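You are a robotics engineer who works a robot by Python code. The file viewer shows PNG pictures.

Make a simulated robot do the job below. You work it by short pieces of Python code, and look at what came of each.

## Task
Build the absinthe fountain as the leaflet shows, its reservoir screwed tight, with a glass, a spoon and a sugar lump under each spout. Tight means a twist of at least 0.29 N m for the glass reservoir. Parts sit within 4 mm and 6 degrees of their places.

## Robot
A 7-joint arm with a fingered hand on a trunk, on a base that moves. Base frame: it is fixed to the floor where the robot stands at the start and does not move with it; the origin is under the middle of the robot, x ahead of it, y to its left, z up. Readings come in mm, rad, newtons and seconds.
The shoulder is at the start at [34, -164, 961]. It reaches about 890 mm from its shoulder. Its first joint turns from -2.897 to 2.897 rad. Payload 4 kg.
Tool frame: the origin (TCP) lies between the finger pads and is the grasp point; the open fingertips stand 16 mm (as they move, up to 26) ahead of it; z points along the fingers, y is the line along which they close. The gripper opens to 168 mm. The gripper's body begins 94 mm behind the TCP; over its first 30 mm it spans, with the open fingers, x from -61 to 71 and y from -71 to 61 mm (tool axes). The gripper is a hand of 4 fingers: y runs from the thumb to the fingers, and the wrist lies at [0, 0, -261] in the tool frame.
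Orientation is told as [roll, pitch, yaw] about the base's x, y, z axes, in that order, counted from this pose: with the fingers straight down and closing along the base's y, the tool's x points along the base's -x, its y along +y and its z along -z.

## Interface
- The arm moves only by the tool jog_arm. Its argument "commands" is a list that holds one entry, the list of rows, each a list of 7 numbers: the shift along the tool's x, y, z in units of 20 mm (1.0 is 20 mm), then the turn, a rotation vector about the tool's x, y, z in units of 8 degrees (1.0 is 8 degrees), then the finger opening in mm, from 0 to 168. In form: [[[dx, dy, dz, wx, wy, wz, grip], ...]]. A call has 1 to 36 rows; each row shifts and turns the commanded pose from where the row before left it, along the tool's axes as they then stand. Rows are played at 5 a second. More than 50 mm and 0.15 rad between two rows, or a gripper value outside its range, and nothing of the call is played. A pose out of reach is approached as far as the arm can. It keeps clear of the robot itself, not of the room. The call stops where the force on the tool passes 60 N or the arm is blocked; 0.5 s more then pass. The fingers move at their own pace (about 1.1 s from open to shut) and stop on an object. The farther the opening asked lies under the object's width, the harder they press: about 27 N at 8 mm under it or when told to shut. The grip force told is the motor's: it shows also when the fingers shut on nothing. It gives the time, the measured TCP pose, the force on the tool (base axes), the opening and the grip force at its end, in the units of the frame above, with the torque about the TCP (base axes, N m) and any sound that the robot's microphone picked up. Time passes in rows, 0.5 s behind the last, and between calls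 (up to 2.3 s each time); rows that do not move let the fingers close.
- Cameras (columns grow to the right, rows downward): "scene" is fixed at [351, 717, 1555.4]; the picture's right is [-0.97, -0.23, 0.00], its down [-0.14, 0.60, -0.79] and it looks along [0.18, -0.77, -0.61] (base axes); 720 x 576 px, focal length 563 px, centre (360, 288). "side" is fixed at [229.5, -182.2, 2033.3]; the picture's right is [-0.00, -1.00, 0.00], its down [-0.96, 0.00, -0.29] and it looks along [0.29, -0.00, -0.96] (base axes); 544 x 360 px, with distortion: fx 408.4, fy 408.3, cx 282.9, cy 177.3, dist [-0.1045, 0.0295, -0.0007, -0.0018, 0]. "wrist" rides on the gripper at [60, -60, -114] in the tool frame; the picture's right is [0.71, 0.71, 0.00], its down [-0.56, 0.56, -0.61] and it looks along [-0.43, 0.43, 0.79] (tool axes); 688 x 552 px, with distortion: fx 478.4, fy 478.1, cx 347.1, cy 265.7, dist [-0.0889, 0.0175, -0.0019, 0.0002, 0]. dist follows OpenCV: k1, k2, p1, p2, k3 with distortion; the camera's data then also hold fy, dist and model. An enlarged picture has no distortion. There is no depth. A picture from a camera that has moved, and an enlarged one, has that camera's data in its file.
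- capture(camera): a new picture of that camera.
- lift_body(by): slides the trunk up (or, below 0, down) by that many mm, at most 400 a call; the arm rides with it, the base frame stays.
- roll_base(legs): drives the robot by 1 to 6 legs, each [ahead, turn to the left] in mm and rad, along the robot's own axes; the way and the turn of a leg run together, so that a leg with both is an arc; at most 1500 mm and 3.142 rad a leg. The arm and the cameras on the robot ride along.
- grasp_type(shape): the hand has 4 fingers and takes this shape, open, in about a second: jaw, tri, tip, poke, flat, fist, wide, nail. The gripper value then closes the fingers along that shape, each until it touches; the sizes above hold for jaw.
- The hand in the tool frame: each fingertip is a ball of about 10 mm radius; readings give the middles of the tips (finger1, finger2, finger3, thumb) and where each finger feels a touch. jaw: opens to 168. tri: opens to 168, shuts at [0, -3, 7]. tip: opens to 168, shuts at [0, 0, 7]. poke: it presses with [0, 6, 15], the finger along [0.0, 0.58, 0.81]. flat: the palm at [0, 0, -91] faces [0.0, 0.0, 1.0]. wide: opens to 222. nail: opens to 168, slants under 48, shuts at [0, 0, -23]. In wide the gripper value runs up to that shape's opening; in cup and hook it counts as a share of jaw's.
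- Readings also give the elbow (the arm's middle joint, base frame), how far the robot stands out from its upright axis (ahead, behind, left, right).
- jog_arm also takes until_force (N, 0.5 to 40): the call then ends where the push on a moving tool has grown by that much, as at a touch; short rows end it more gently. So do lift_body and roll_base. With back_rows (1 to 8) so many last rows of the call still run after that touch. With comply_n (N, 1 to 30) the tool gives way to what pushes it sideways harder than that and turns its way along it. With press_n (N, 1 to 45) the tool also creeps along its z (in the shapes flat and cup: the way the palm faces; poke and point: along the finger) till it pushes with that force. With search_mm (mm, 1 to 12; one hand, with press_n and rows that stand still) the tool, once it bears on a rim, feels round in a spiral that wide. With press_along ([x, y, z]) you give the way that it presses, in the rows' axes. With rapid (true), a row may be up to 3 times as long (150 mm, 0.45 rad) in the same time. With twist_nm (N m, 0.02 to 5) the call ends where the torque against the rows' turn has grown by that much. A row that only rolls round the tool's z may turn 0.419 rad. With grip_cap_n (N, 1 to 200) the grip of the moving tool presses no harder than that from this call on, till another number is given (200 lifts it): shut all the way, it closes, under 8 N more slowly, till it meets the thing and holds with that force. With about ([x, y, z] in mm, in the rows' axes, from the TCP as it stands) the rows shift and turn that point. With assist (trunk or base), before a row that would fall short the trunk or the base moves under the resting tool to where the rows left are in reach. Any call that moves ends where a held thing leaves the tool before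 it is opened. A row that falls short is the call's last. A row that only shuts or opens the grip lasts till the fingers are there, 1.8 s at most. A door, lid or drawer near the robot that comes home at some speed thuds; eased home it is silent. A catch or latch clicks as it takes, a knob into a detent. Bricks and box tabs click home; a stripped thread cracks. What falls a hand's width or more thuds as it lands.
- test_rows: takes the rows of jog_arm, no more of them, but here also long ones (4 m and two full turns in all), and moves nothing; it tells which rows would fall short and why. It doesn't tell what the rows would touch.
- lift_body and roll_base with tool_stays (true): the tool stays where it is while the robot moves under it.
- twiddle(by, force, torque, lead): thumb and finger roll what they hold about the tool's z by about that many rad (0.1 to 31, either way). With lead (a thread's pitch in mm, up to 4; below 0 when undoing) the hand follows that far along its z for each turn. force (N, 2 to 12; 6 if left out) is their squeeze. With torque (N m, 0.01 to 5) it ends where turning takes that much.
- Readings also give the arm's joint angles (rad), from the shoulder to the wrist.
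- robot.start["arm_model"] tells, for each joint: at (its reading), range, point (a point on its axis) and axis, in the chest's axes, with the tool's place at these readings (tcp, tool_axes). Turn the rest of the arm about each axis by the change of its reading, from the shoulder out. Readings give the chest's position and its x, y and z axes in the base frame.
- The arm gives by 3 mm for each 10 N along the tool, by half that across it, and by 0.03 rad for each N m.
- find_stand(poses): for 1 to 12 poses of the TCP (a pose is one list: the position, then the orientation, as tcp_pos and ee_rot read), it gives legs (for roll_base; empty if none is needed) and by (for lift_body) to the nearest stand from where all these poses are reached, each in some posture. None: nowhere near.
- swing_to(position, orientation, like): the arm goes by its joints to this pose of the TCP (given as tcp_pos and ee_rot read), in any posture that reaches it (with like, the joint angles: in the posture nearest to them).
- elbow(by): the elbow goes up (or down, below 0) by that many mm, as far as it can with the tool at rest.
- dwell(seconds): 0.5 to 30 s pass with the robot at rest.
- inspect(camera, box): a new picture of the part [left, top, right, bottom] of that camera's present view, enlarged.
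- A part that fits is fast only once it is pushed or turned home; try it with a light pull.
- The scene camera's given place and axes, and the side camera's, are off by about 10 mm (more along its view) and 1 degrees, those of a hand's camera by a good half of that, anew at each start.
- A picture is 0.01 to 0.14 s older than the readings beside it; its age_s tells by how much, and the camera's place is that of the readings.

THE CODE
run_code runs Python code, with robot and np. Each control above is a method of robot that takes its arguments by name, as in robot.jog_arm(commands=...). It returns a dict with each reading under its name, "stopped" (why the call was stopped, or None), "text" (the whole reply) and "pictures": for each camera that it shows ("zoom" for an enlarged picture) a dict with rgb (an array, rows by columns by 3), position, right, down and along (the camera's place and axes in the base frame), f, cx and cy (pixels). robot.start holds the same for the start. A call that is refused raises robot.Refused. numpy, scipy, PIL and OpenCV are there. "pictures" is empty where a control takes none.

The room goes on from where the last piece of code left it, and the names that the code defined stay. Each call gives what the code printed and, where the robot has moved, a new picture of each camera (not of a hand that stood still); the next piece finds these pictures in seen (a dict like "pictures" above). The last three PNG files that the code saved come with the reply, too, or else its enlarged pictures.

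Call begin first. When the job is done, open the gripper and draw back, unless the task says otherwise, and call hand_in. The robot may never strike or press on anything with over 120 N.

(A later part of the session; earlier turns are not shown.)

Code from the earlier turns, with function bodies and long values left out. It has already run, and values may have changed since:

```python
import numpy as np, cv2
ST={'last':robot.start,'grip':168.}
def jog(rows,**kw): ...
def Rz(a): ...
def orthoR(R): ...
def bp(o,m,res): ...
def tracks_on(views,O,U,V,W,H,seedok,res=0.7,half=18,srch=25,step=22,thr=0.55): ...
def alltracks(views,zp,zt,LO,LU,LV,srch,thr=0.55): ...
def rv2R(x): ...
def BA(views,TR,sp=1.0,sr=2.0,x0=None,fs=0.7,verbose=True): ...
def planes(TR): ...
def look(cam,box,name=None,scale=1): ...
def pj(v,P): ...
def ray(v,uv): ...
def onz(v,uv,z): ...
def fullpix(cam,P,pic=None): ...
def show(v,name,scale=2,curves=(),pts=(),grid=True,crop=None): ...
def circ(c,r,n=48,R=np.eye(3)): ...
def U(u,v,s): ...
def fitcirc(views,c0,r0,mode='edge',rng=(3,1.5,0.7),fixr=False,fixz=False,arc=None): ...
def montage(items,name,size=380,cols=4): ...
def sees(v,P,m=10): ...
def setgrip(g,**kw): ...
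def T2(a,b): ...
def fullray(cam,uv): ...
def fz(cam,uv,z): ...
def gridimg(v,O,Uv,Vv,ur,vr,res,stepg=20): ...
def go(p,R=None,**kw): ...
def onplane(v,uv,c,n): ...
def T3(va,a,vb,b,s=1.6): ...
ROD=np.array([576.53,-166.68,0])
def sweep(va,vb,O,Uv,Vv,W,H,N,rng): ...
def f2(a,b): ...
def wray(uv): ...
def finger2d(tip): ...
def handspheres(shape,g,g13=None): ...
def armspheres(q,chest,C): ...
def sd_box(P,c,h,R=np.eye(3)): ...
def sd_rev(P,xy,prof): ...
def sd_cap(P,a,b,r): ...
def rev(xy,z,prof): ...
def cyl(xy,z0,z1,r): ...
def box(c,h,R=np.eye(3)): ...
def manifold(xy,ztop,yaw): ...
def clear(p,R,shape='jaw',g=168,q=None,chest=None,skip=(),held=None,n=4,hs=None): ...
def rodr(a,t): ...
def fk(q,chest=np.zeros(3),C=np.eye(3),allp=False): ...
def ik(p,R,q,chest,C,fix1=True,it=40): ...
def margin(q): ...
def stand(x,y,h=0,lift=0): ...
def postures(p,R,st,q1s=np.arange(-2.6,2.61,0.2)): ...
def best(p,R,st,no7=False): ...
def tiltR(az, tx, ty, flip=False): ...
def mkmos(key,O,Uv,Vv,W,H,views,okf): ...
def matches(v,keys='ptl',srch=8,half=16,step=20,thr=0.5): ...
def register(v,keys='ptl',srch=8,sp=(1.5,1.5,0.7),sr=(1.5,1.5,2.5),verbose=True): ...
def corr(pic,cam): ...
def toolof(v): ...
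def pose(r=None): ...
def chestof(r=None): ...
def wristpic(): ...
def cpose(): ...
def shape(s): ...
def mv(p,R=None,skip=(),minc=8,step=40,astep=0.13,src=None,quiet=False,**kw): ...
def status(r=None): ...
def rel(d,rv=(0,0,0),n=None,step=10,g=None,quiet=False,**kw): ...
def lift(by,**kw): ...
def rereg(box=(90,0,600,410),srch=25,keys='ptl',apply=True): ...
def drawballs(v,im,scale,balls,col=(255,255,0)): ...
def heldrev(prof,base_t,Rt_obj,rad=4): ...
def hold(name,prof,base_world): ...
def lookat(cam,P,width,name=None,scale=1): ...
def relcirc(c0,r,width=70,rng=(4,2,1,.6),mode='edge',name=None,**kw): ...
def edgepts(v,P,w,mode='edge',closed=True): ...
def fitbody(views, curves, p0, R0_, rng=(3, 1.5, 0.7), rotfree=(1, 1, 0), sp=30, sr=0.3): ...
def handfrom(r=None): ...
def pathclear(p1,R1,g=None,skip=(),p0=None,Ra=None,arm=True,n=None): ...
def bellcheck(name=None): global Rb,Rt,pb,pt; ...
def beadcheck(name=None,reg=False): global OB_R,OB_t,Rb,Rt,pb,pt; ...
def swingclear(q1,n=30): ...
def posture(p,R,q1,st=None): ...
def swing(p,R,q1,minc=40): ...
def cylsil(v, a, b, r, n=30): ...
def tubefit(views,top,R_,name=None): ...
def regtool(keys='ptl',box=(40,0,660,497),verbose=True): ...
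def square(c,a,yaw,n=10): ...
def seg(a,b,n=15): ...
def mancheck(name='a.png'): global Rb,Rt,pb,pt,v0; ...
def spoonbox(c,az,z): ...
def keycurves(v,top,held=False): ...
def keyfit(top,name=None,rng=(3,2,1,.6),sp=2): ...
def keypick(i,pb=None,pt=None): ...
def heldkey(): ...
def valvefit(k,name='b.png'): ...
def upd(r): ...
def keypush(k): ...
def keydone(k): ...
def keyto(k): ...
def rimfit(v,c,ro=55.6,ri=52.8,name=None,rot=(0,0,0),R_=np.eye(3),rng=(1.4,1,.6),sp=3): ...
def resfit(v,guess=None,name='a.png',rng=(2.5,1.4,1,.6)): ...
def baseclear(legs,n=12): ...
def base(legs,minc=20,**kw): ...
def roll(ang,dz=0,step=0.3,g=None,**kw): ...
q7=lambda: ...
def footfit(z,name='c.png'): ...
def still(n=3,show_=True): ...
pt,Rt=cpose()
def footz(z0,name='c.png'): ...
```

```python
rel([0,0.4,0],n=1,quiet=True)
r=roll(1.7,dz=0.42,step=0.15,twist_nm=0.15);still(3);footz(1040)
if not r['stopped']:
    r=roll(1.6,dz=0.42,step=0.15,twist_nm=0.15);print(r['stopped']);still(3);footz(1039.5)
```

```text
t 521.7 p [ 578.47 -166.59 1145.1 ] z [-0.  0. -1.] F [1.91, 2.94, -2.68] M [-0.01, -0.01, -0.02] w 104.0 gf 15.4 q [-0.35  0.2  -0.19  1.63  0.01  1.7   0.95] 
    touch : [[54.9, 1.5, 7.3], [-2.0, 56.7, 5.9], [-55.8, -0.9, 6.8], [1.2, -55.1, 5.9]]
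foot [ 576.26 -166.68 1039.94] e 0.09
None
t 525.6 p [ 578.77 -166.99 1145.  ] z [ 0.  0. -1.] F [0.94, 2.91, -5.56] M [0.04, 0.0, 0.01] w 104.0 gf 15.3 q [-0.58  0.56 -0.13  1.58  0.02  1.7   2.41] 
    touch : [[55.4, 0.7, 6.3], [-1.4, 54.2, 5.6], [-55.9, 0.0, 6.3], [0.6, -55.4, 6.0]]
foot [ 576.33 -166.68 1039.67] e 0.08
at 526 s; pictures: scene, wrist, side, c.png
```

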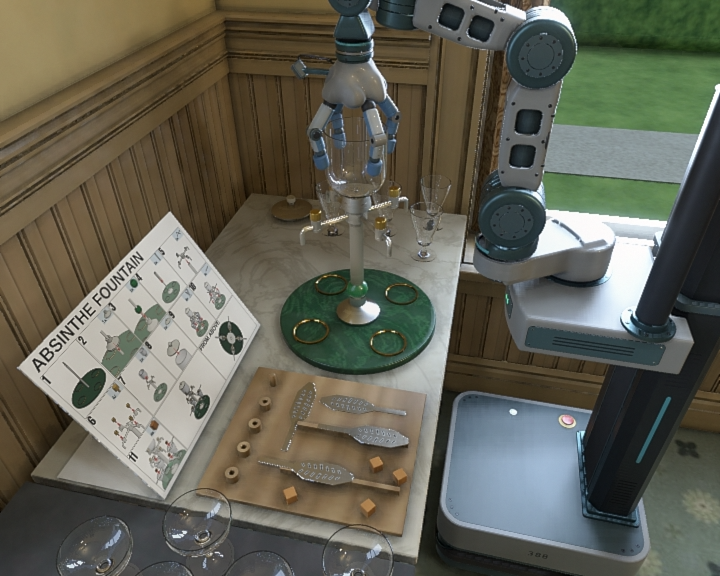

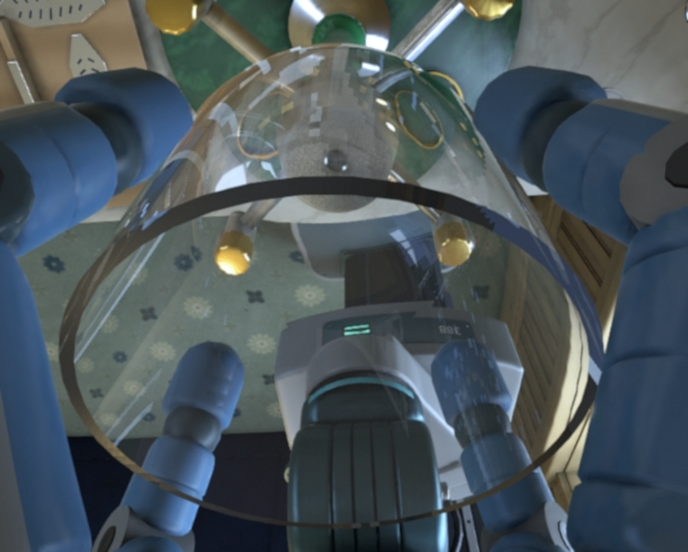

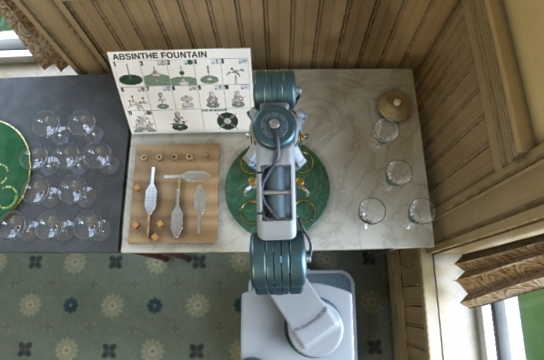

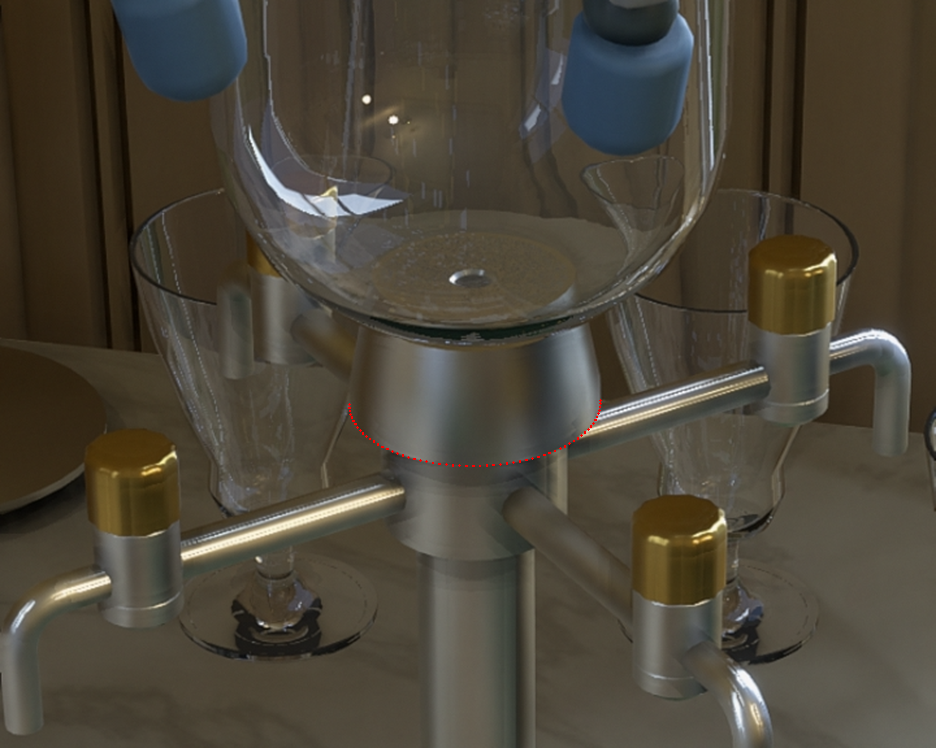

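```python
def rewind(a=5.3):
    setgrip(112);setgrip(132)
    r=roll(-a,step=0.3,g=132);status()
    assert not r['stopped']
def regrip(cap=12):
    setgrip(116,grip_cap_n=5);setgrip(0,grip_cap_n=5);setgrip(0,grip_cap_n=cap);still(3)
TURN=[4.9]
def stroke(a,step,tw=0.15):
    done=0
    while done<a-1e-6:
        b=min(a-done,step*36);R_a=pose()[1]
        r=roll(b,dz=b*1.25/6.283,step=step*1.0001,twist_nm=tw)
        print('  M',r['moment'],'F',r['force'],'q7',q7(),r['stopped'])
        if r['stopped']:
            M=R_a.T@pose()[1];TURN[0]+=np.arctan2(M[1,0],M[0,0])%6.283;return False
        done+=b;TURN[0]+=b
    return True
ST['held']=None
rewind(5.3)
vr=look('wrist',[0,0,688,552]);o=resfit(vr)
```

```text
t 531.4 p [ 577.27 -165.39 1145.3 ] z [-0.  0. -1.] F [0.4, -0.7, -1.0] M [0.03, 0.03, -0.01] w 131.2 gf 0.0 q [ 0.21 -0.68 -0.11  1.55  0.04  1.7  -2.46] 
rim world [ 577.03 -165.58 1189.85] axis [  -2.33    0.25 1000.  ] | tool: rim [ -0.57  -0.74 -43.57] foot [  0.01  -1.41 105.83] e 0.06
at 531 s; pictures: scene, wrist, side, a.png
```

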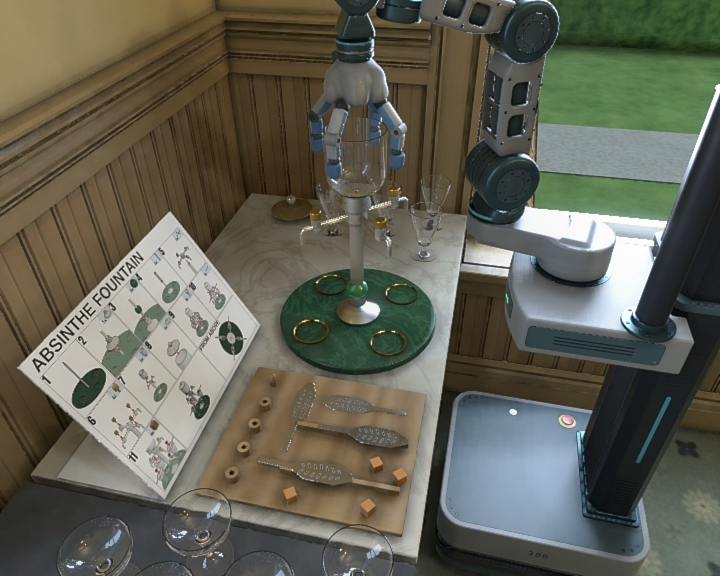

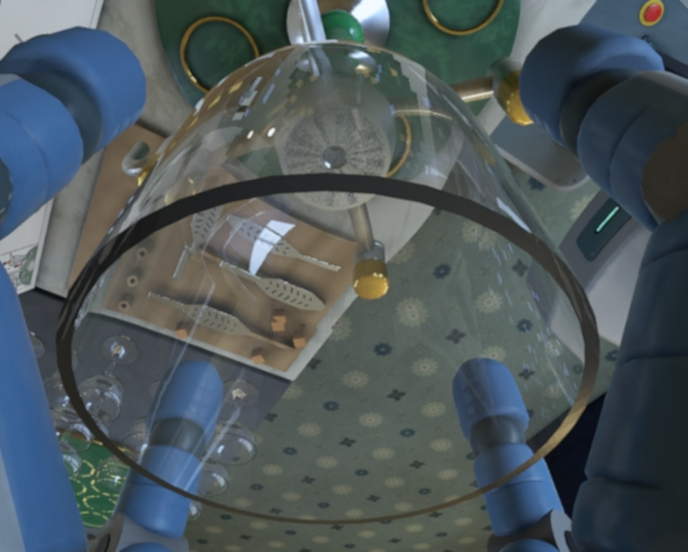

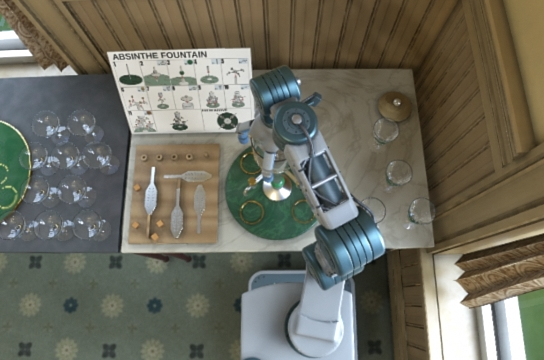

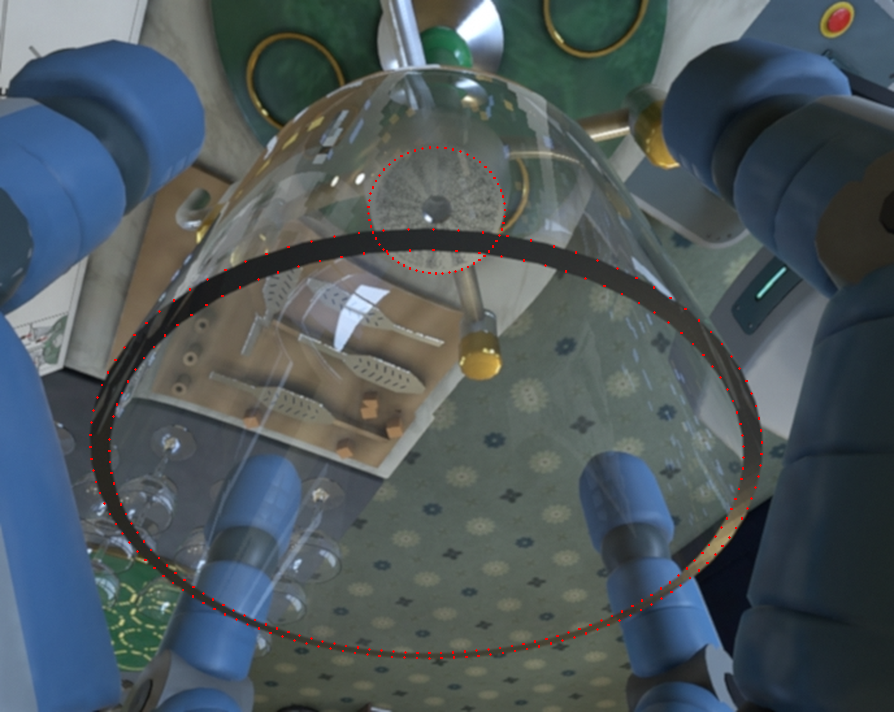

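```python
def centre(o):
    pb,Rb,pt,Rt=o;c=Rt.T@(pb-Rb[:,2]*51-pt);d=Rt@[c[0]+.2,c[1],0];print('centre',d)
    if .4<np.linalg.norm(d)<3: rel(d,n=1,quiet=True)
centre(o);regrip()
ok=stroke(5.3,0.1);still(3);footz(1038.6);print(TURN)
```

```text
centre [ 0.98 -0.06 -0.  ]
t 535.3 p [ 577.87 -166.19 1145.9 ] z [-0.  0. -1.] F [-0.24, 0.38, -0.12] M [0.04, 0.04, 0.07] w 103.3 gf 12.0 q [ 0.21 -0.68 -0.1   1.54  0.04  1.7  -2.46] 
    touch : [[54.9, 0.9, 7.1], [-0.9, 54.6, 6.9], [-55.7, -1.4, 6.3], [0.4, -53.8, 6.1]]
  M [-0.1, -0.03, -0.06] F [-1.4, 2.3, 0.2] q7 0.874 None
  M [-0.04, 0.15, -0.04] F [-1.6, -0.8, -0.2] q7 2.423 None
t 548.9 p [ 578.67 -165.59 1144.5 ] z [ 0.  0. -1.] F [-1.77, -0.46, 0.15] M [-0.05, 0.16, -0.05] w 103.1 gf 11.0 q [-0.58  0.56 -0.13  1.58  0.01  1.7   2.42] 
    touch : [[54.7, 0.8, 6.6], [-1.2, 54.7, 7.0], [-54.8, -1.7, 6.9], [0.8, -54.1, 6.0]]
foot [ 576.33 -166.68 1038.65] e 0.05
[10.2]
at 549 s; pictures: scene, wrist, side, c.png
```

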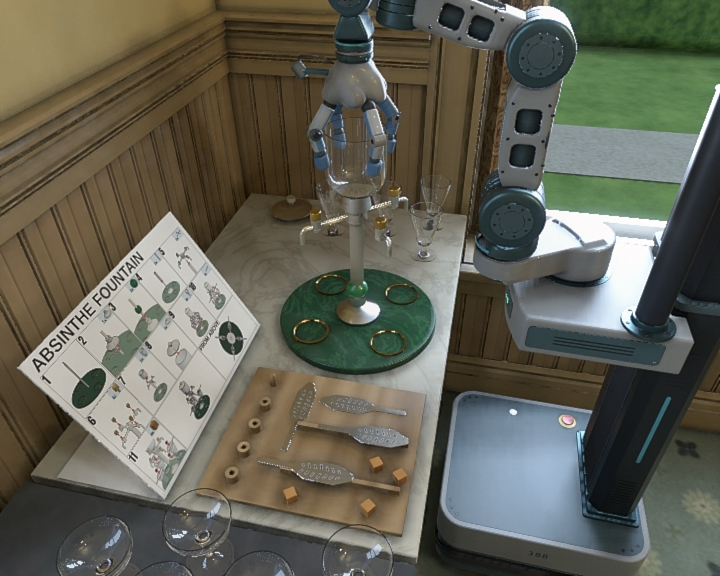

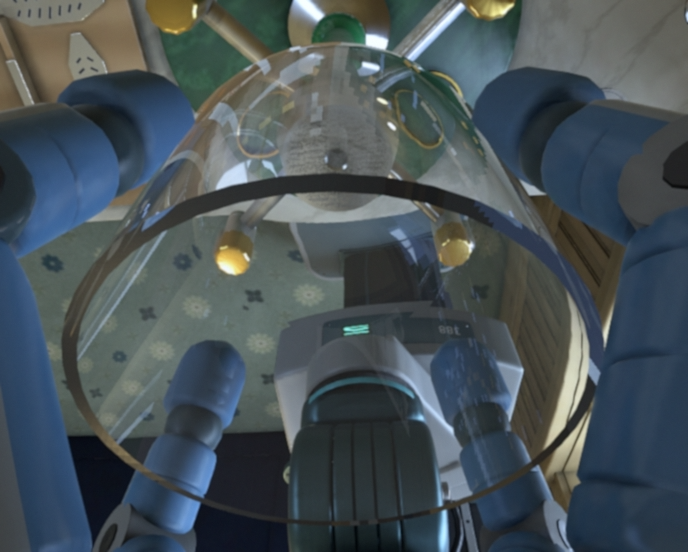

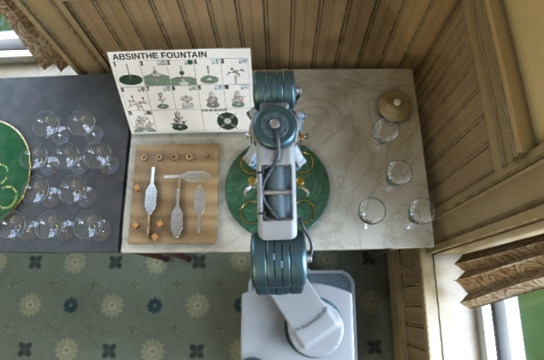

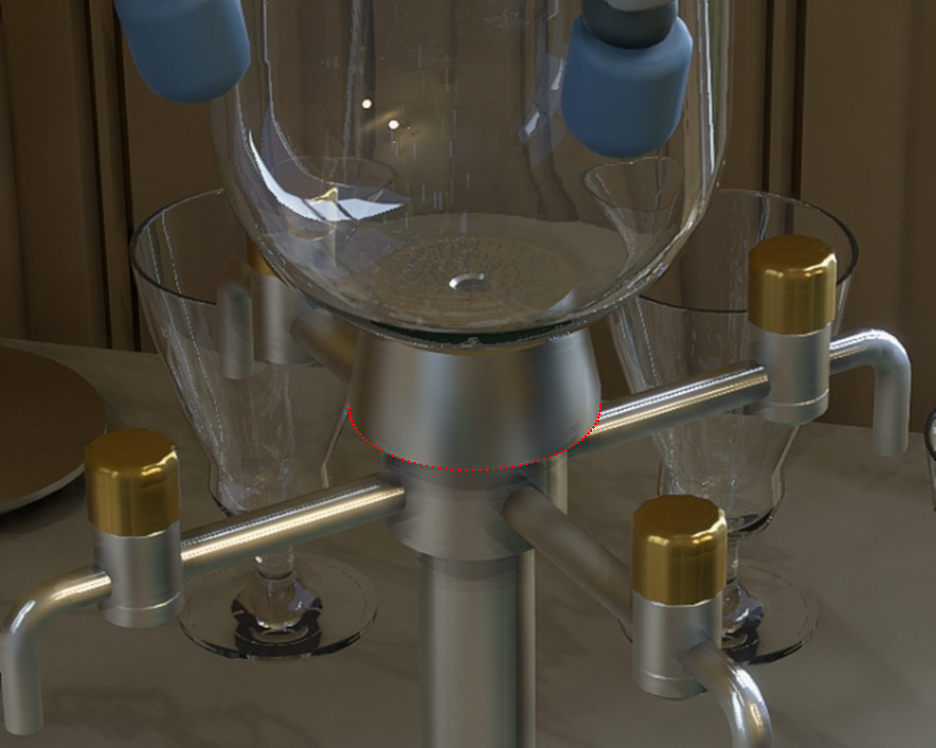

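```python
rewind(5.3)
o=resfit(look('wrist',[0,0,688,552]),name=None);centre(o);regrip(10)
ok=stroke(5.3,0.06);still(3);footz(1037.6);print(TURN,ok)
```

```text
t 555.4 p [ 578.67 -165.59 1146.1 ] z [ 0.  0. -1.] F [0.6, -1.5, -0.6] M [0.0, -0.01, 0.0] w 131.1 gf 0.1 q [ 0.2  -0.67 -0.1   1.55  0.01  1.7  -2.44] 
rim world [ 577.89 -165.19 1188.05] axis [ -2.97   2.12 999.99] | tool: rim [ -0.18   0.97 -43.17] foot [  0.23   0.72 106.23] e 0.08
centre [-0.9   0.05 -0.  ]
t 559.3 p [ 577.07 -165.79 1144.4 ] z [ 0.  0. -1.] F [0.12, 0.02, 0.17] M [0.03, 0.02, 0.01] w 103.0 gf 10.0 q [ 0.2  -0.67 -0.11  1.55  0.01  1.7  -2.44] 
    touch : [[54.2, 0.1, 7.4], [-0.2, 54.2, 7.8], [-53.4, 0.3, 6.6], [0.4, -54.5, 6.3]]
  M [-0.05, 0.02, 0.03] F [1.8, 3.3, -0.5] q7 -0.431 None
  M [-0.08, 0.03, 0.03] F [3.0, 0.9, -0.4] q7 1.518 None
  M [0.01, 0.0, 0.02] F [2.0, 0.0, -0.2] q7 2.412 None
t 579.9 p [ 578.57 -166.29 1144.2 ] z [ 0.  0. -1.] F [2.71, 0.02, 0.13] M [0.02, -0.01, 0.0] w 103.6 gf 9.8 q [-0.58  0.55 -0.14  1.58  0.02  1.7   2.41] 
    touch : [[54.3, 0.3, 7.2], [0.5, 54.1, 6.7], [-53.7, 0.1, 6.9], [0.0, -54.6, 6.5]]
foot [ 576.42 -166.68 1037.65] e 0.06
[15.5] True
at 580 s; pictures: scene, wrist, side, c.png
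```

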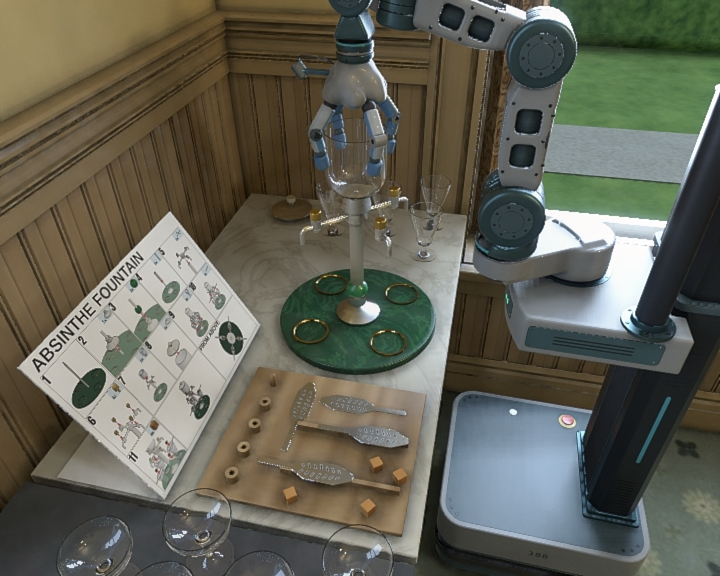

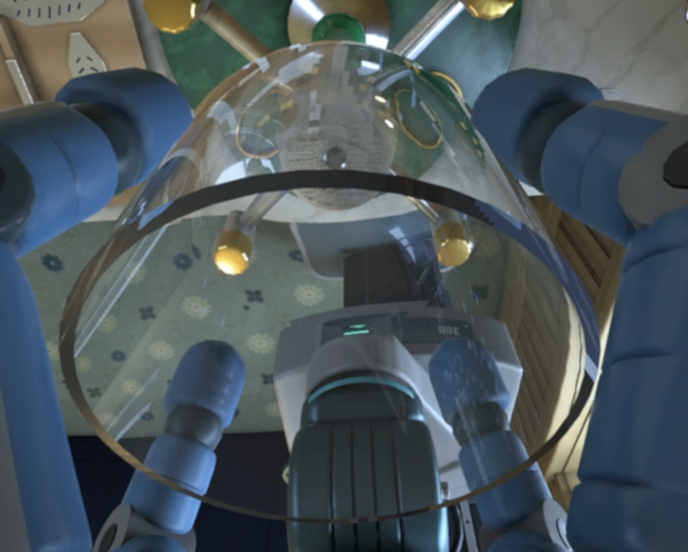

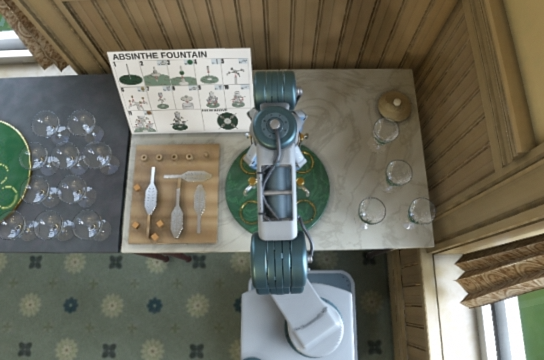

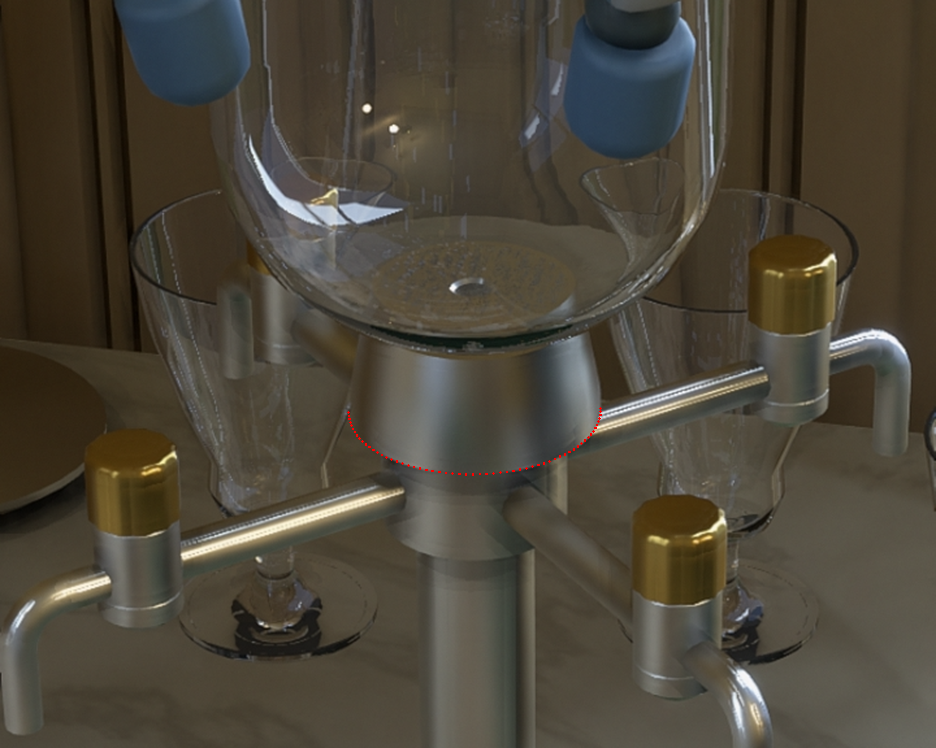

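```python
rewind(5.3)
o=resfit(look('wrist',[0,0,688,552]),name=None);centre(o);regrip(10)
ok=stroke(5.3,0.04,0.13);still(3);footz(1036.6);print(TURN,ok)
```

```text
t 585.6 p [ 577.97 -165.99 1145.6 ] z [ 0. -0. -1.] F [0.6, -0.1, -0.1] M [0.06, 0.01, 0.01] w 131.5 gf 0.0 q [ 0.21 -0.68 -0.1   1.55 -0.    1.7  -2.42] 
rim world [ 577.16 -165.68 1187.8 ] axis [  -0.57    2.99 1000.  ] | tool: rim [ -0.67  -0.26 -42.24] foot [ -0.45  -0.33 107.16] e 0.08
centre [ 0.37  0.31 -0.  ]
t 589.6 p [ 578.07 -165.99 1145.3 ] z [ 0.  0. -1.] F [0.38, 0.06, 0.01] M [0.03, 0.03, 0.04] w 102.5 gf 10.0 q [ 0.21 -0.68 -0.11  1.55  0.    1.7  -2.42] 
    touch : [[53.2, 0.3, 7.4], [0.1, 54.1, 7.2], [-55.6, 0.1, 7.7], [-0.5, -53.9, 6.8]]
  M [0.0, -0.01, 0.01] F [-0.5, -0.3, 0.8] q7 -1.101 None
  M [0.0, 0.05, 0.06] F [-0.8, 2.5, -1.1] q7 0.206 None
  M [-0.07, 0.02, 0.02] F [-0.6, -0.2, -0.7] q7 1.499 None
  M [-0.01, -0.01, 0.04] F [1.7, 0.2, 0.2] q7 2.416 None
t 620.5 p [ 579.37 -166.39 1145.7 ] z [ 0.  0. -1.] F [1.96, -0.02, 0.19] M [0.0, -0.03, 0.02] w 102.6 gf 10.3 q [-0.58  0.57 -0.13  1.58  0.01  1.7   2.42] 
    touch : [[53.5, -0.3, 6.5], [0.9, 54.9, 6.4], [-54.3, -0.8, 7.3], [0.1, -54.1, 6.9]]
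foot [ 576.4  -166.68 1036.47] e 0.07
[20.800000000000004] True
at 620 s; pictures: scene, wrist, side, c.png
```

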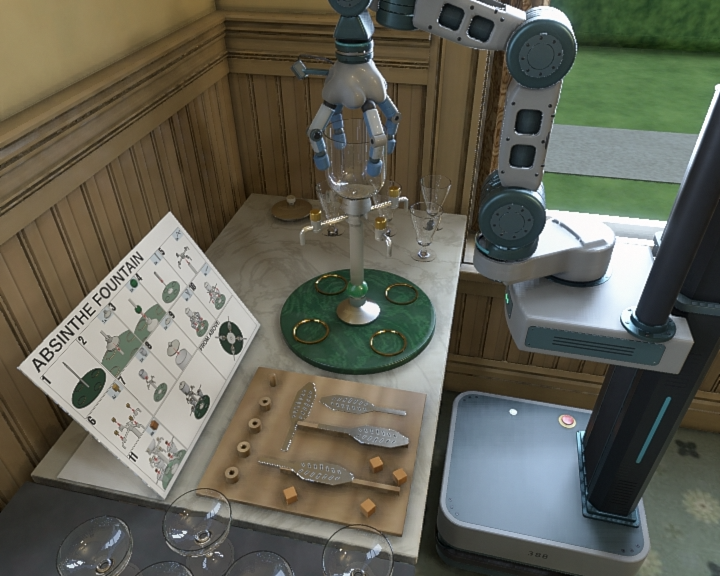

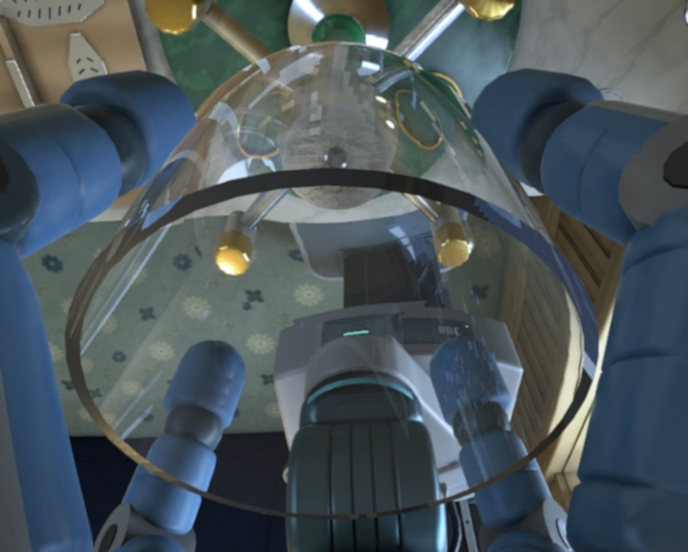

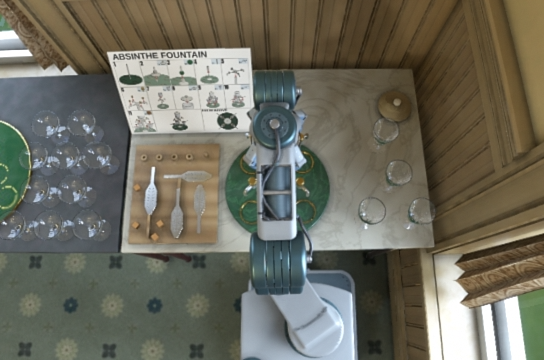

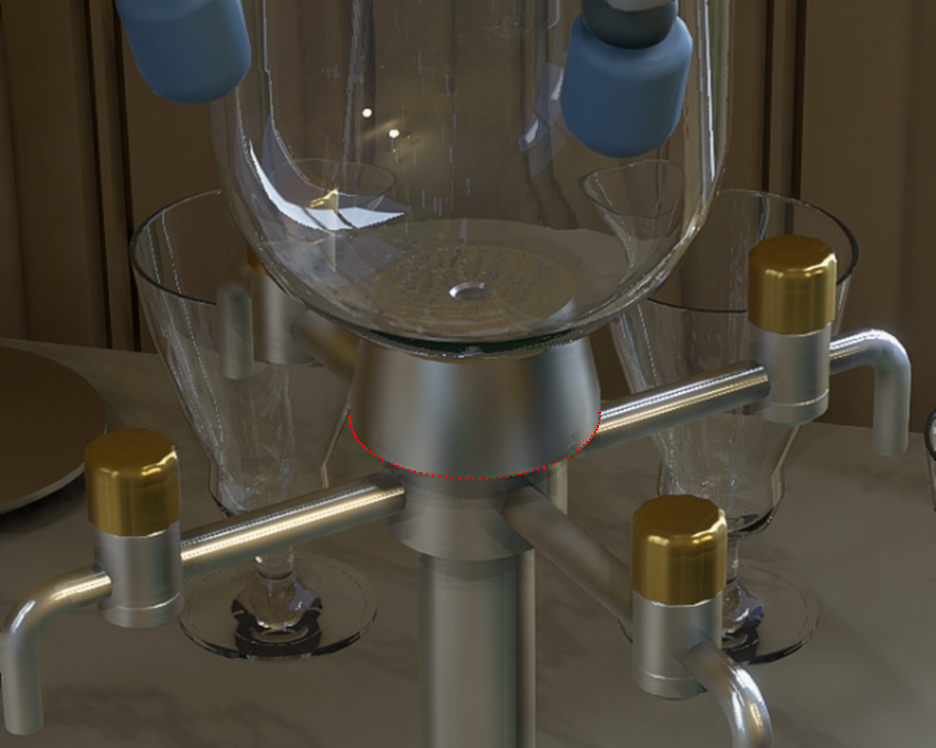

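```python
def mz(n=4):
    return np.array([upd(robot.dwell(seconds=0.5))['moment'][2] for _ in range(n)])
rewind(5.3)
rel([0,0,-3],n=1,quiet=True)
o=resfit(look('wrist',[0,0,688,552]),name=None);centre(o)
m0=mz(6);print('free',m0,m0.mean())
regrip(12)
for i in range(8):
    ok=stroke(0.6,0.025,0.12)
    if not ok or ST['last']['moment'][2]>0.1: break
m=mz();print(m,m.mean());status();footz(1036.2);print(TURN,ok)
```

```text
t 626.8 p [ 577.67 -164.79 1145.8 ] z [-0.  0. -1.] F [0.1, 0.4, -0.5] M [0.05, -0.03, -0.02] w 131.8 gf 0.0 q [ 0.2  -0.68 -0.11  1.55  0.02  1.7  -2.45] 
rim world [ 578.78 -165.21 1186.86] axis [  -1.91    0.17 1000.  ] | tool: rim [ -0.15  -0.6  -44.17] foot [  0.4   -1.   105.23] e 0.06
centre [ 0.66 -0.41 -0.  ]
free [ 0.02  0.03  0.02  0.02  0.   -0.03] 0.010000000000000002
t 634.4 p [ 579.47 -167.59 1142.5 ] z [-0.  0. -1.] F [0.16, 0.28, 0.07] M [0.02, 0.03, -0.02] w 102.3 gf 11.7 q [ 0.21 -0.68 -0.11  1.56  0.03  1.69 -2.45] 
    touch : [[53.7, 0.0, 7.2], [-0.8, 54.7, 6.9], [-54.3, -0.4, 6.4], [-0.1, -52.7, 6.2]]
  M [0.02, 0.0, 0.02] F [-1.8, 0.1, -2.6] q7 -1.894 None
  M [0.02, -0.01, 0.02] F [-4.5, -0.6, 0.1] q7 -1.318 None
  M [-0.03, -0.07, 0.05] F [-4.1, -0.7, -0.7] q7 -0.763 None
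  M [0.03, -0.05, 0.02] F [-3.8, -0.3, -0.5] q7 -0.225 None
  M [0.06, -0.09, 0.04] F [-4.9, 0.7, 0.4] q7 0.318 None
  M [0.02, -0.03, 0.01] F [-1.5, 1.8, -0.3] q7 0.852 None
  M [0.02, -0.01, 0.02] F [-1.9, 2.3, -0.8] q7 1.4 None
  M [0.0, 0.04, 0.02] F [-2.6, 1.8, -0.6] q7 1.948 None
[0.03 0.09 0.06 0.07] 0.0625
t 680.0 p [ 579.87 -166.19 1142.5 ] z [-0.  0. -1.] F [-2.38, 1.82, -0.32] M [0.05, -0.01, 0.07] w 102.1 gf 11.8 q [-0.51  0.46 -0.15  1.61 -0.    1.69  1.95] 
    touch : [[53.8, 0.1, 8.0], [-0.4, 55.0, 7.5], [-54.2, -1.2, 6.8], [0.0, -53.6, 7.1]]
foot [ 576.4  -166.68 1035.61] e 0.08
[25.600000000000016] True
at 680 s; pictures: scene, wrist, side, c.png
```

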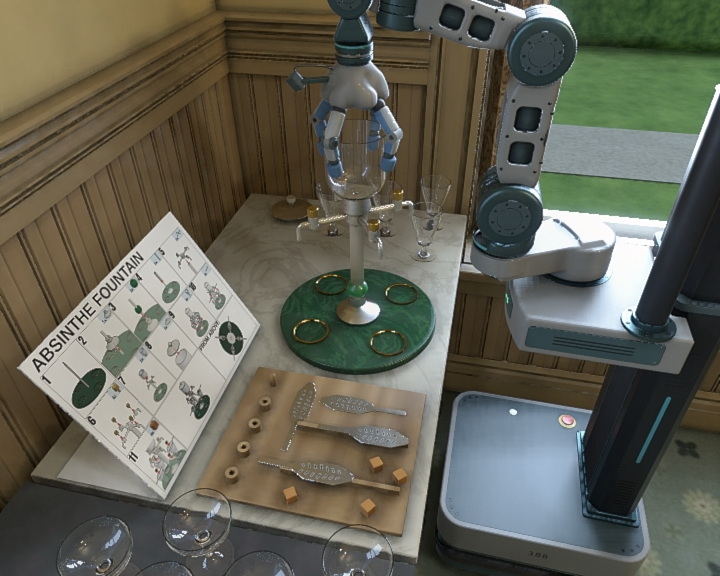

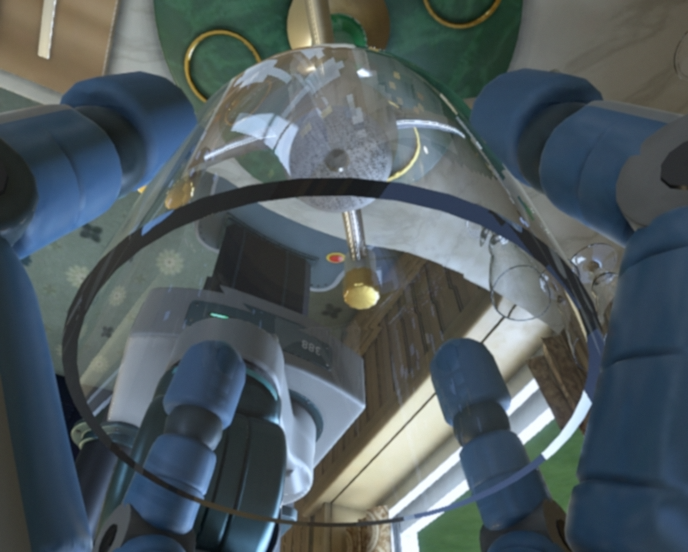

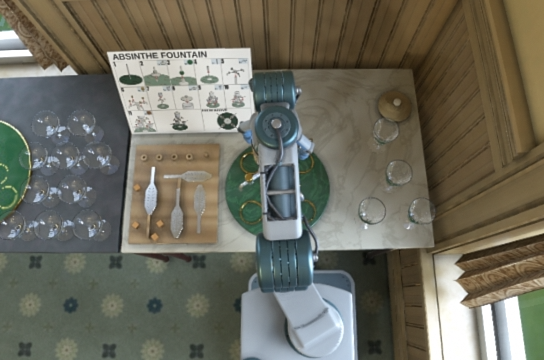

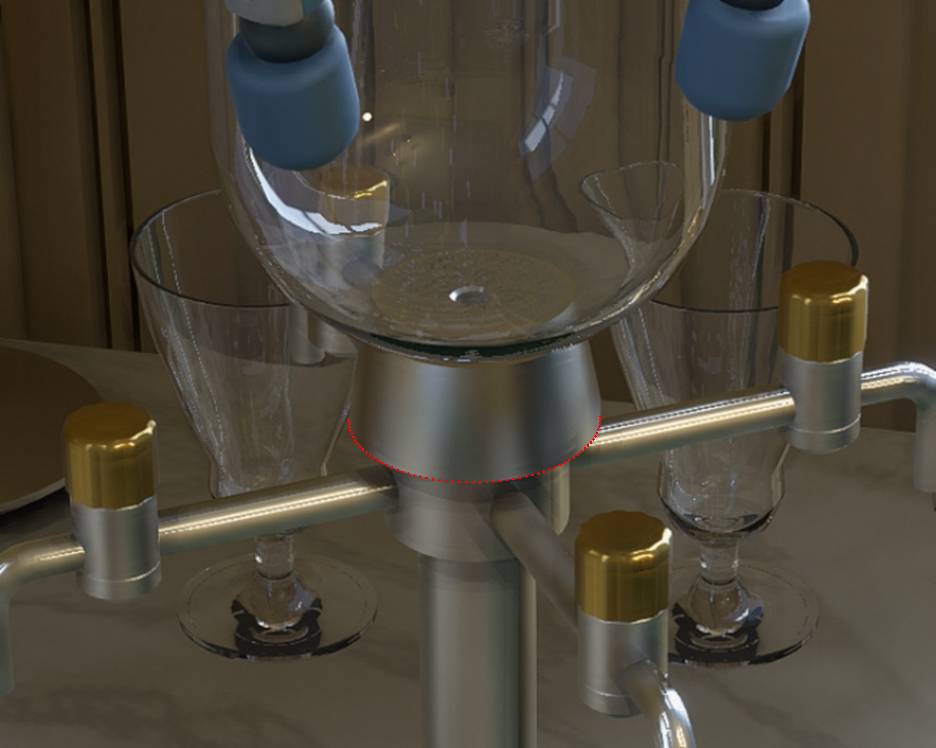

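```python
vc=lookat('scene',[*ROD[:2],1030],260)
def manicurves(yaw,c=ROD[:2]):
    out=[]
    for k in range(4):
        a=np.radians(yaw+45+90*k);u=np.array([np.cos(a),np.sin(a),0])
        P=np.array([*c,0])+85*u
        out+=[circ(P+[0,0,1053],9,24),circ(P+[0,0,1037.3],9.5,24),circ(np.array([*c,993])+115*u,4,12)]
    return out
show(vc,'c.png',1.8,manicurves(-8))
```

```text
at 680 s; pictures: c.png
```

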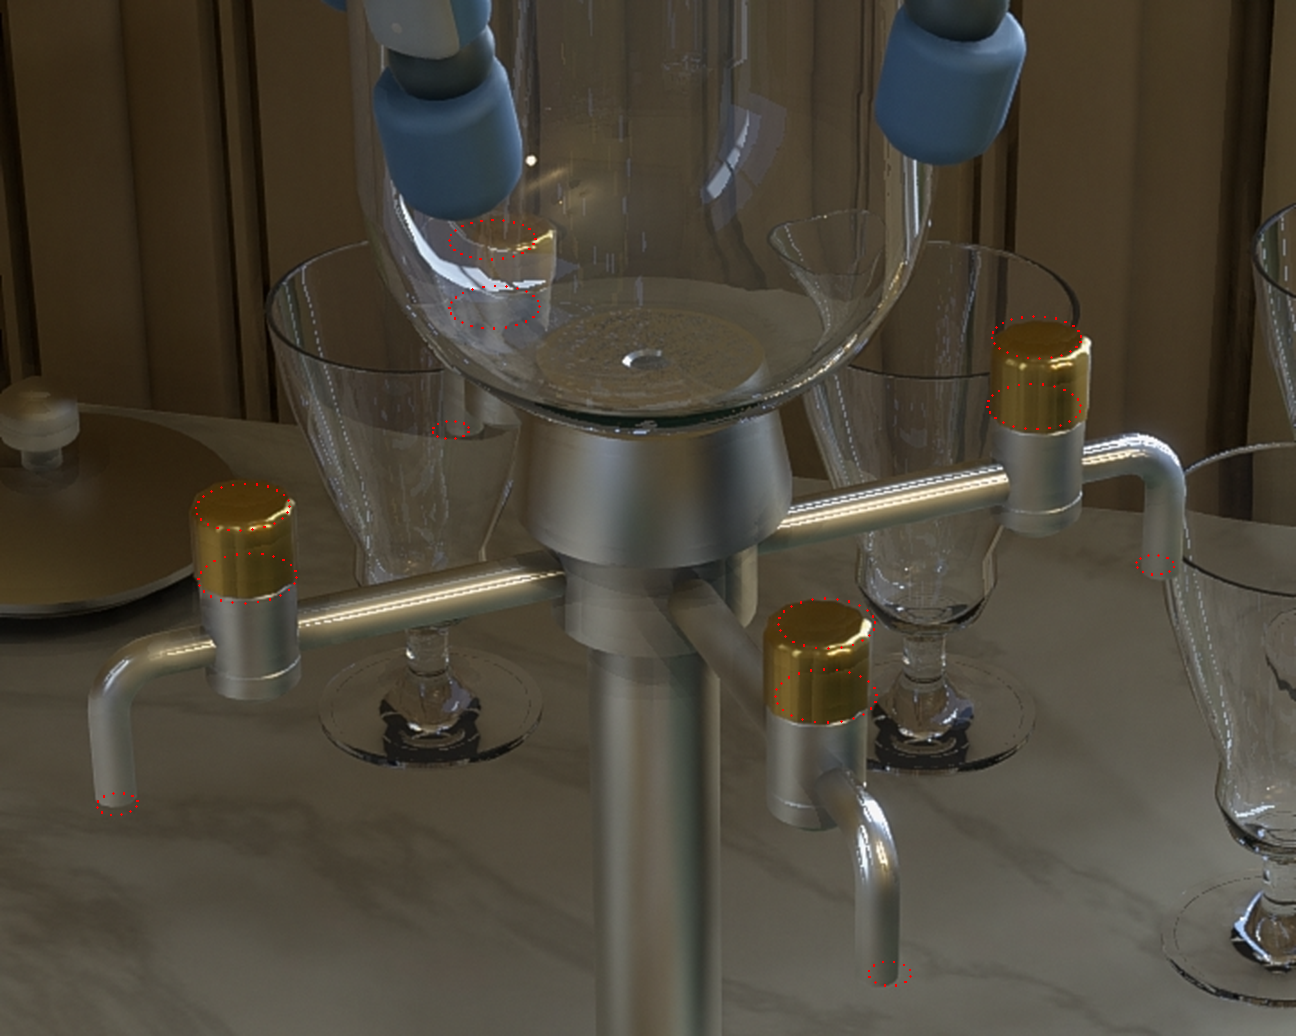

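```python
MY=[-8.7]
def maniyaw(name=None,ks=(0,1,2)):
    vc=lookat('scene',[*ROD[:2],1030],260);C=[]
    for k in ks:
        a=np.radians(45+90*k);P=85*np.array([np.cos(a),np.sin(a),0])
        w=Rz(-MY[0])@(vc['p']-np.array([*ROD[:2],0])-Rz(MY[0])@P);a0=np.arctan2(w[1],w[0]);t=np.linspace(-1.3,1.3,30)+a0
        C.append((P+np.c_[9.6*np.cos(t),9.6*np.sin(t),0*t],'edge',False))
        for s in(1,-1):
            e=9.8*np.array([np.cos(a0+s*1.57),np.sin(a0+s*1.57),0]);C.append((seg(P+e+[0,0,2],P+e+[0,0,14]),'edge',False))
    best_=None
    for dy in (0,-2,2,-4,4):
        pb,Rb,e=fitbody([vc],C,[*ROD[:2],1037],Rz(MY[0]+dy),rng=(2.5,1.5,.8,.5),rotfree=(0,0,1),sp=1)
        if best_ is None or e<best_[2]*0.8: best_=(pb,Rb,e)
    pb,Rb,e=best_
    y=np.degrees(np.arctan2(Rb[1,0],Rb[0,0]));MY[0]=y
    if name: show(vc,name,1.5,[pb+c[0]@Rb.T for c in C])
    print('manifold yaw %.2f (off %.2f)'%(y,y-1.22),pb,'e %.2f'%e);return y
maniyaw()
for i in range(2):
    stroke(0.08,0.02,0.15);m=mz(5);print(TURN,m,m.mean());maniyaw('c.png')
```

```text
manifold yaw -9.33 (off -10.55) [ 576.82 -166.95 1037.26] e 0.10
  M [0.01, -0.02, 0.09] F [-2.2, 3.0, -1.0] q7 2.025 None
[25.680000000000014] [0.05 0.09 0.06 0.05 0.1 ] 0.06999999999999999
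manifold yaw -9.49 (off -10.71) [ 576.96 -167.49 1036.93] e 0.09
  M [0.01, 0.01, 0.11] F [-0.1, 2.7, 0.1] q7 2.094 None
[25.760000000000012] [0.1  0.07 0.08 0.09 0.09] 0.086
manifold yaw -9.52 (off -10.74) [ 576.91 -167.39 1036.99] e 0.09
at 688 s; pictures: scene, wrist, side, c.png
```

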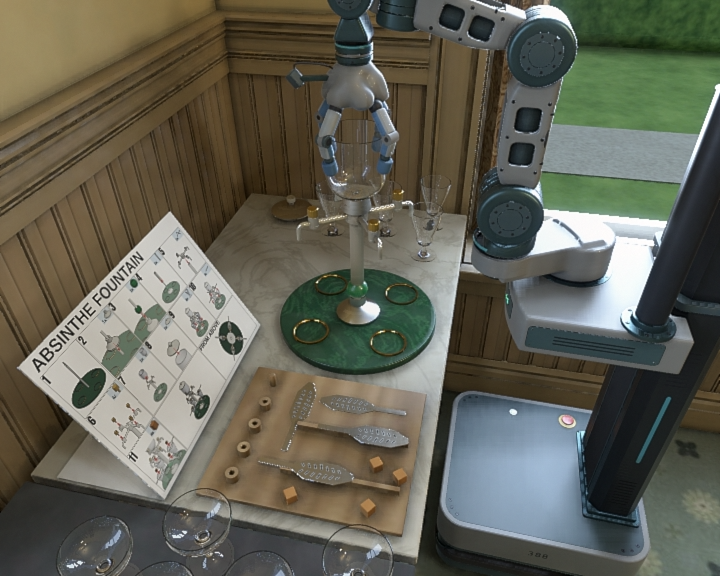

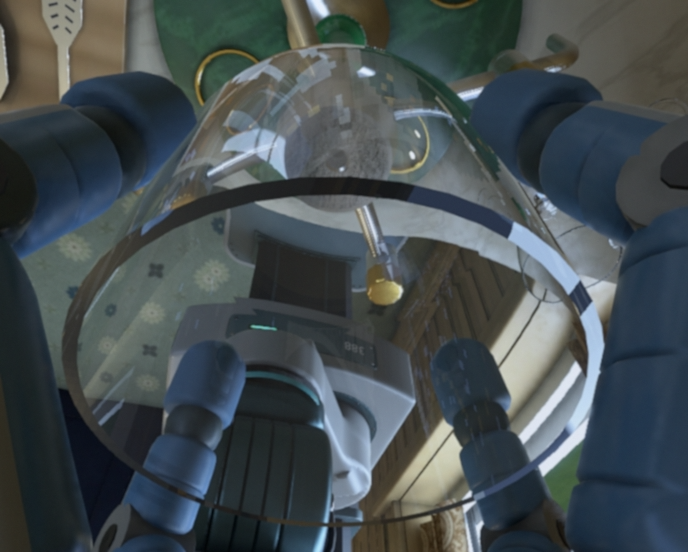

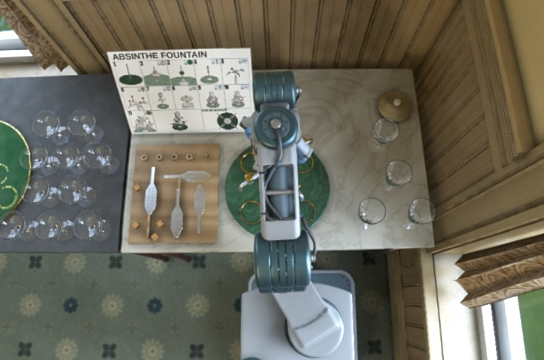

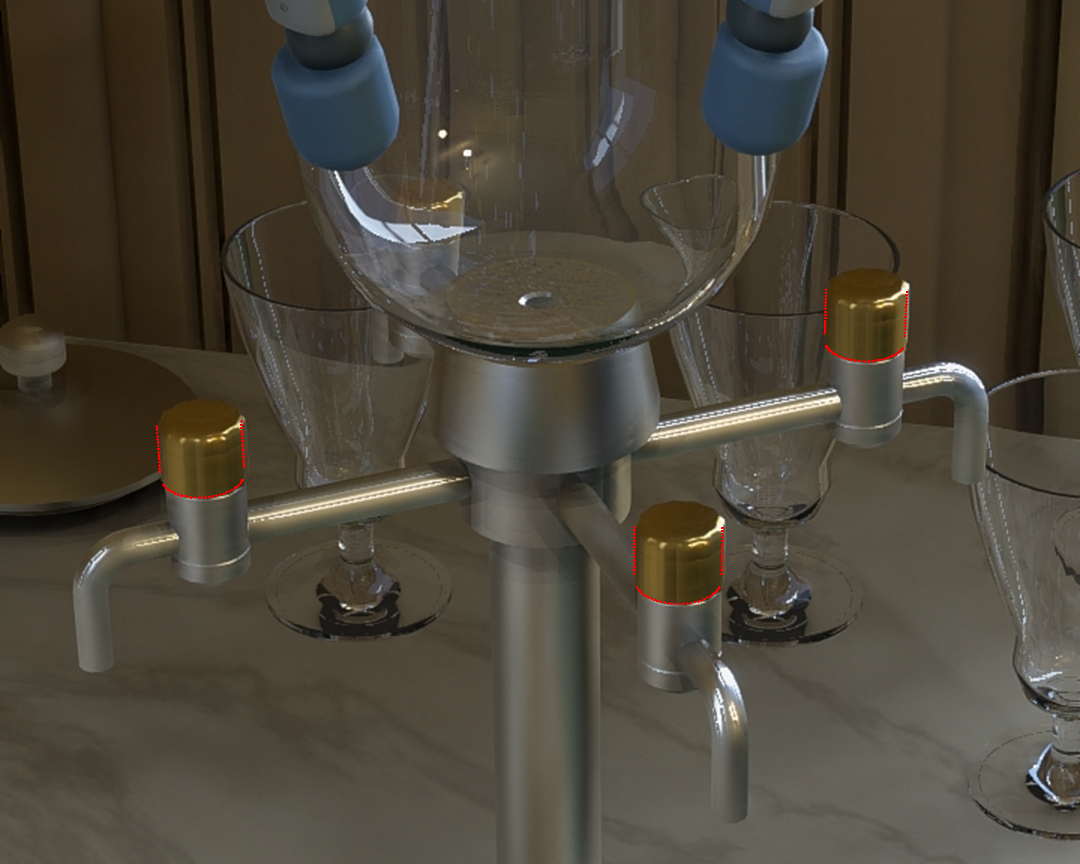

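```python
rewind(3.6)
o=resfit(look('wrist',[0,0,688,552]),name=None);centre(o)
m0=mz(6);print('free',m0,m0.mean());maniyaw()
regrip(15)
CURVE=[]
for i in range(10):
    ok=stroke(0.1,0.0167,0.1);m=mz(4);CURVE.append((TURN[0],m.mean()));print('%.2f'%TURN[0],m,'%.3f'%m.mean())
    if not ok or m.mean()>0.2: break
maniyaw('c.png');footz(1035.5,None);status()
```

```text
t 693.0 p [ 578.67 -165.29 1142.8 ] z [-0.  0. -1.] F [0.2, -0.3, 0.5] M [-0.01, 0.0, 0.0] w 131.2 gf 0.0 q [ 0.02 -0.39 -0.16  1.62  0.01  1.69 -1.18] 
rim world [ 577.04 -166.46 1186.38] axis [   1.18    2.92 1000.  ] | tool: rim [  0.37  -0.57 -42.93] foot [  0.24  -0.96 106.47] e 0.09
centre [-0.54 -0.69  0.  ]
free [ 0.02  0.01 -0.01 -0.04  0.04  0.  ] 0.0033333333333333327
manifold yaw -9.52 (off -10.74) [ 576.93 -167.39 1037.02] e 0.09
t 700.5 p [ 577.37 -167.09 1142.7 ] z [-0.  0. -1.] F [0.43, -0.51, -0.4] M [0.06, 0.0, 0.03] w 101.2 gf 14.5 q [ 0.02 -0.39 -0.17  1.62  0.02  1.69 -1.18] 
    touch : [[54.0, 0.3, 6.3], [0.3, 55.3, 7.3], [-54.6, 0.3, 7.4], [-0.4, -53.4, 5.9]]
  M [-0.01, -0.01, 0.09] F [-1.4, 0.3, -0.7] q7 -1.101 None
25.86 [0.12 0.13 0.1  0.12] 0.117
  M [-0.02, 0.04, 0.12] F [-0.9, 0.5, 0.2] q7 -1.007 None
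25.96 [0.09 0.1  0.14 0.11] 0.110
  M [0.0, -0.03, 0.11] F [-1.4, 0.2, -4.2] q7 -0.916 None
26.06 [0.15 0.18 0.15 0.12] 0.150
  M [0.02, 0.04, 0.2] F [-1.0, 0.7, -0.7] q7 -0.819 None
26.16 [0.19 0.17 0.14 0.16] 0.165
  M [-0.03, 0.01, 0.23] F [-2.7, 0.0, -0.2] q7 -0.731 None
26.26 [0.2  0.18 0.2  0.17] 0.188
  M [0.01, 0.02, 0.2] F [-1.2, -0.2, 0.2] q7 -0.648 None
26.36 [0.21 0.2  0.2  0.19] 0.200
  M [-0.05, 0.13, 0.23] F [-0.8, -0.2, 0.3] q7 -0.548 None
26.46 [0.23 0.22 0.26 0.24] 0.237
manifold yaw -10.51 (off -11.73) [ 576.86 -167.25 1037.  ] e 0.09
foot [ 576.39 -166.68 1035.35] e 0.06
t 728.6 p [ 576.87 -166.99 1142.8 ] z [ 0.  0. -1.] F [-1.41, -1.11, -0.28] M [0.0, 0.11, 0.24] w 101.4 gf 14.8 q [-0.08 -0.23 -0.19  1.64  0.01  1.69 -0.55] 
    touch : [[53.9, -0.6, 6.6], [-0.2, 54.8, 7.5], [-54.2, 0.3, 5.2], [0.2, -52.5, 6.2]]
at 729 s; pictures: scene, wrist, side, c.png
```

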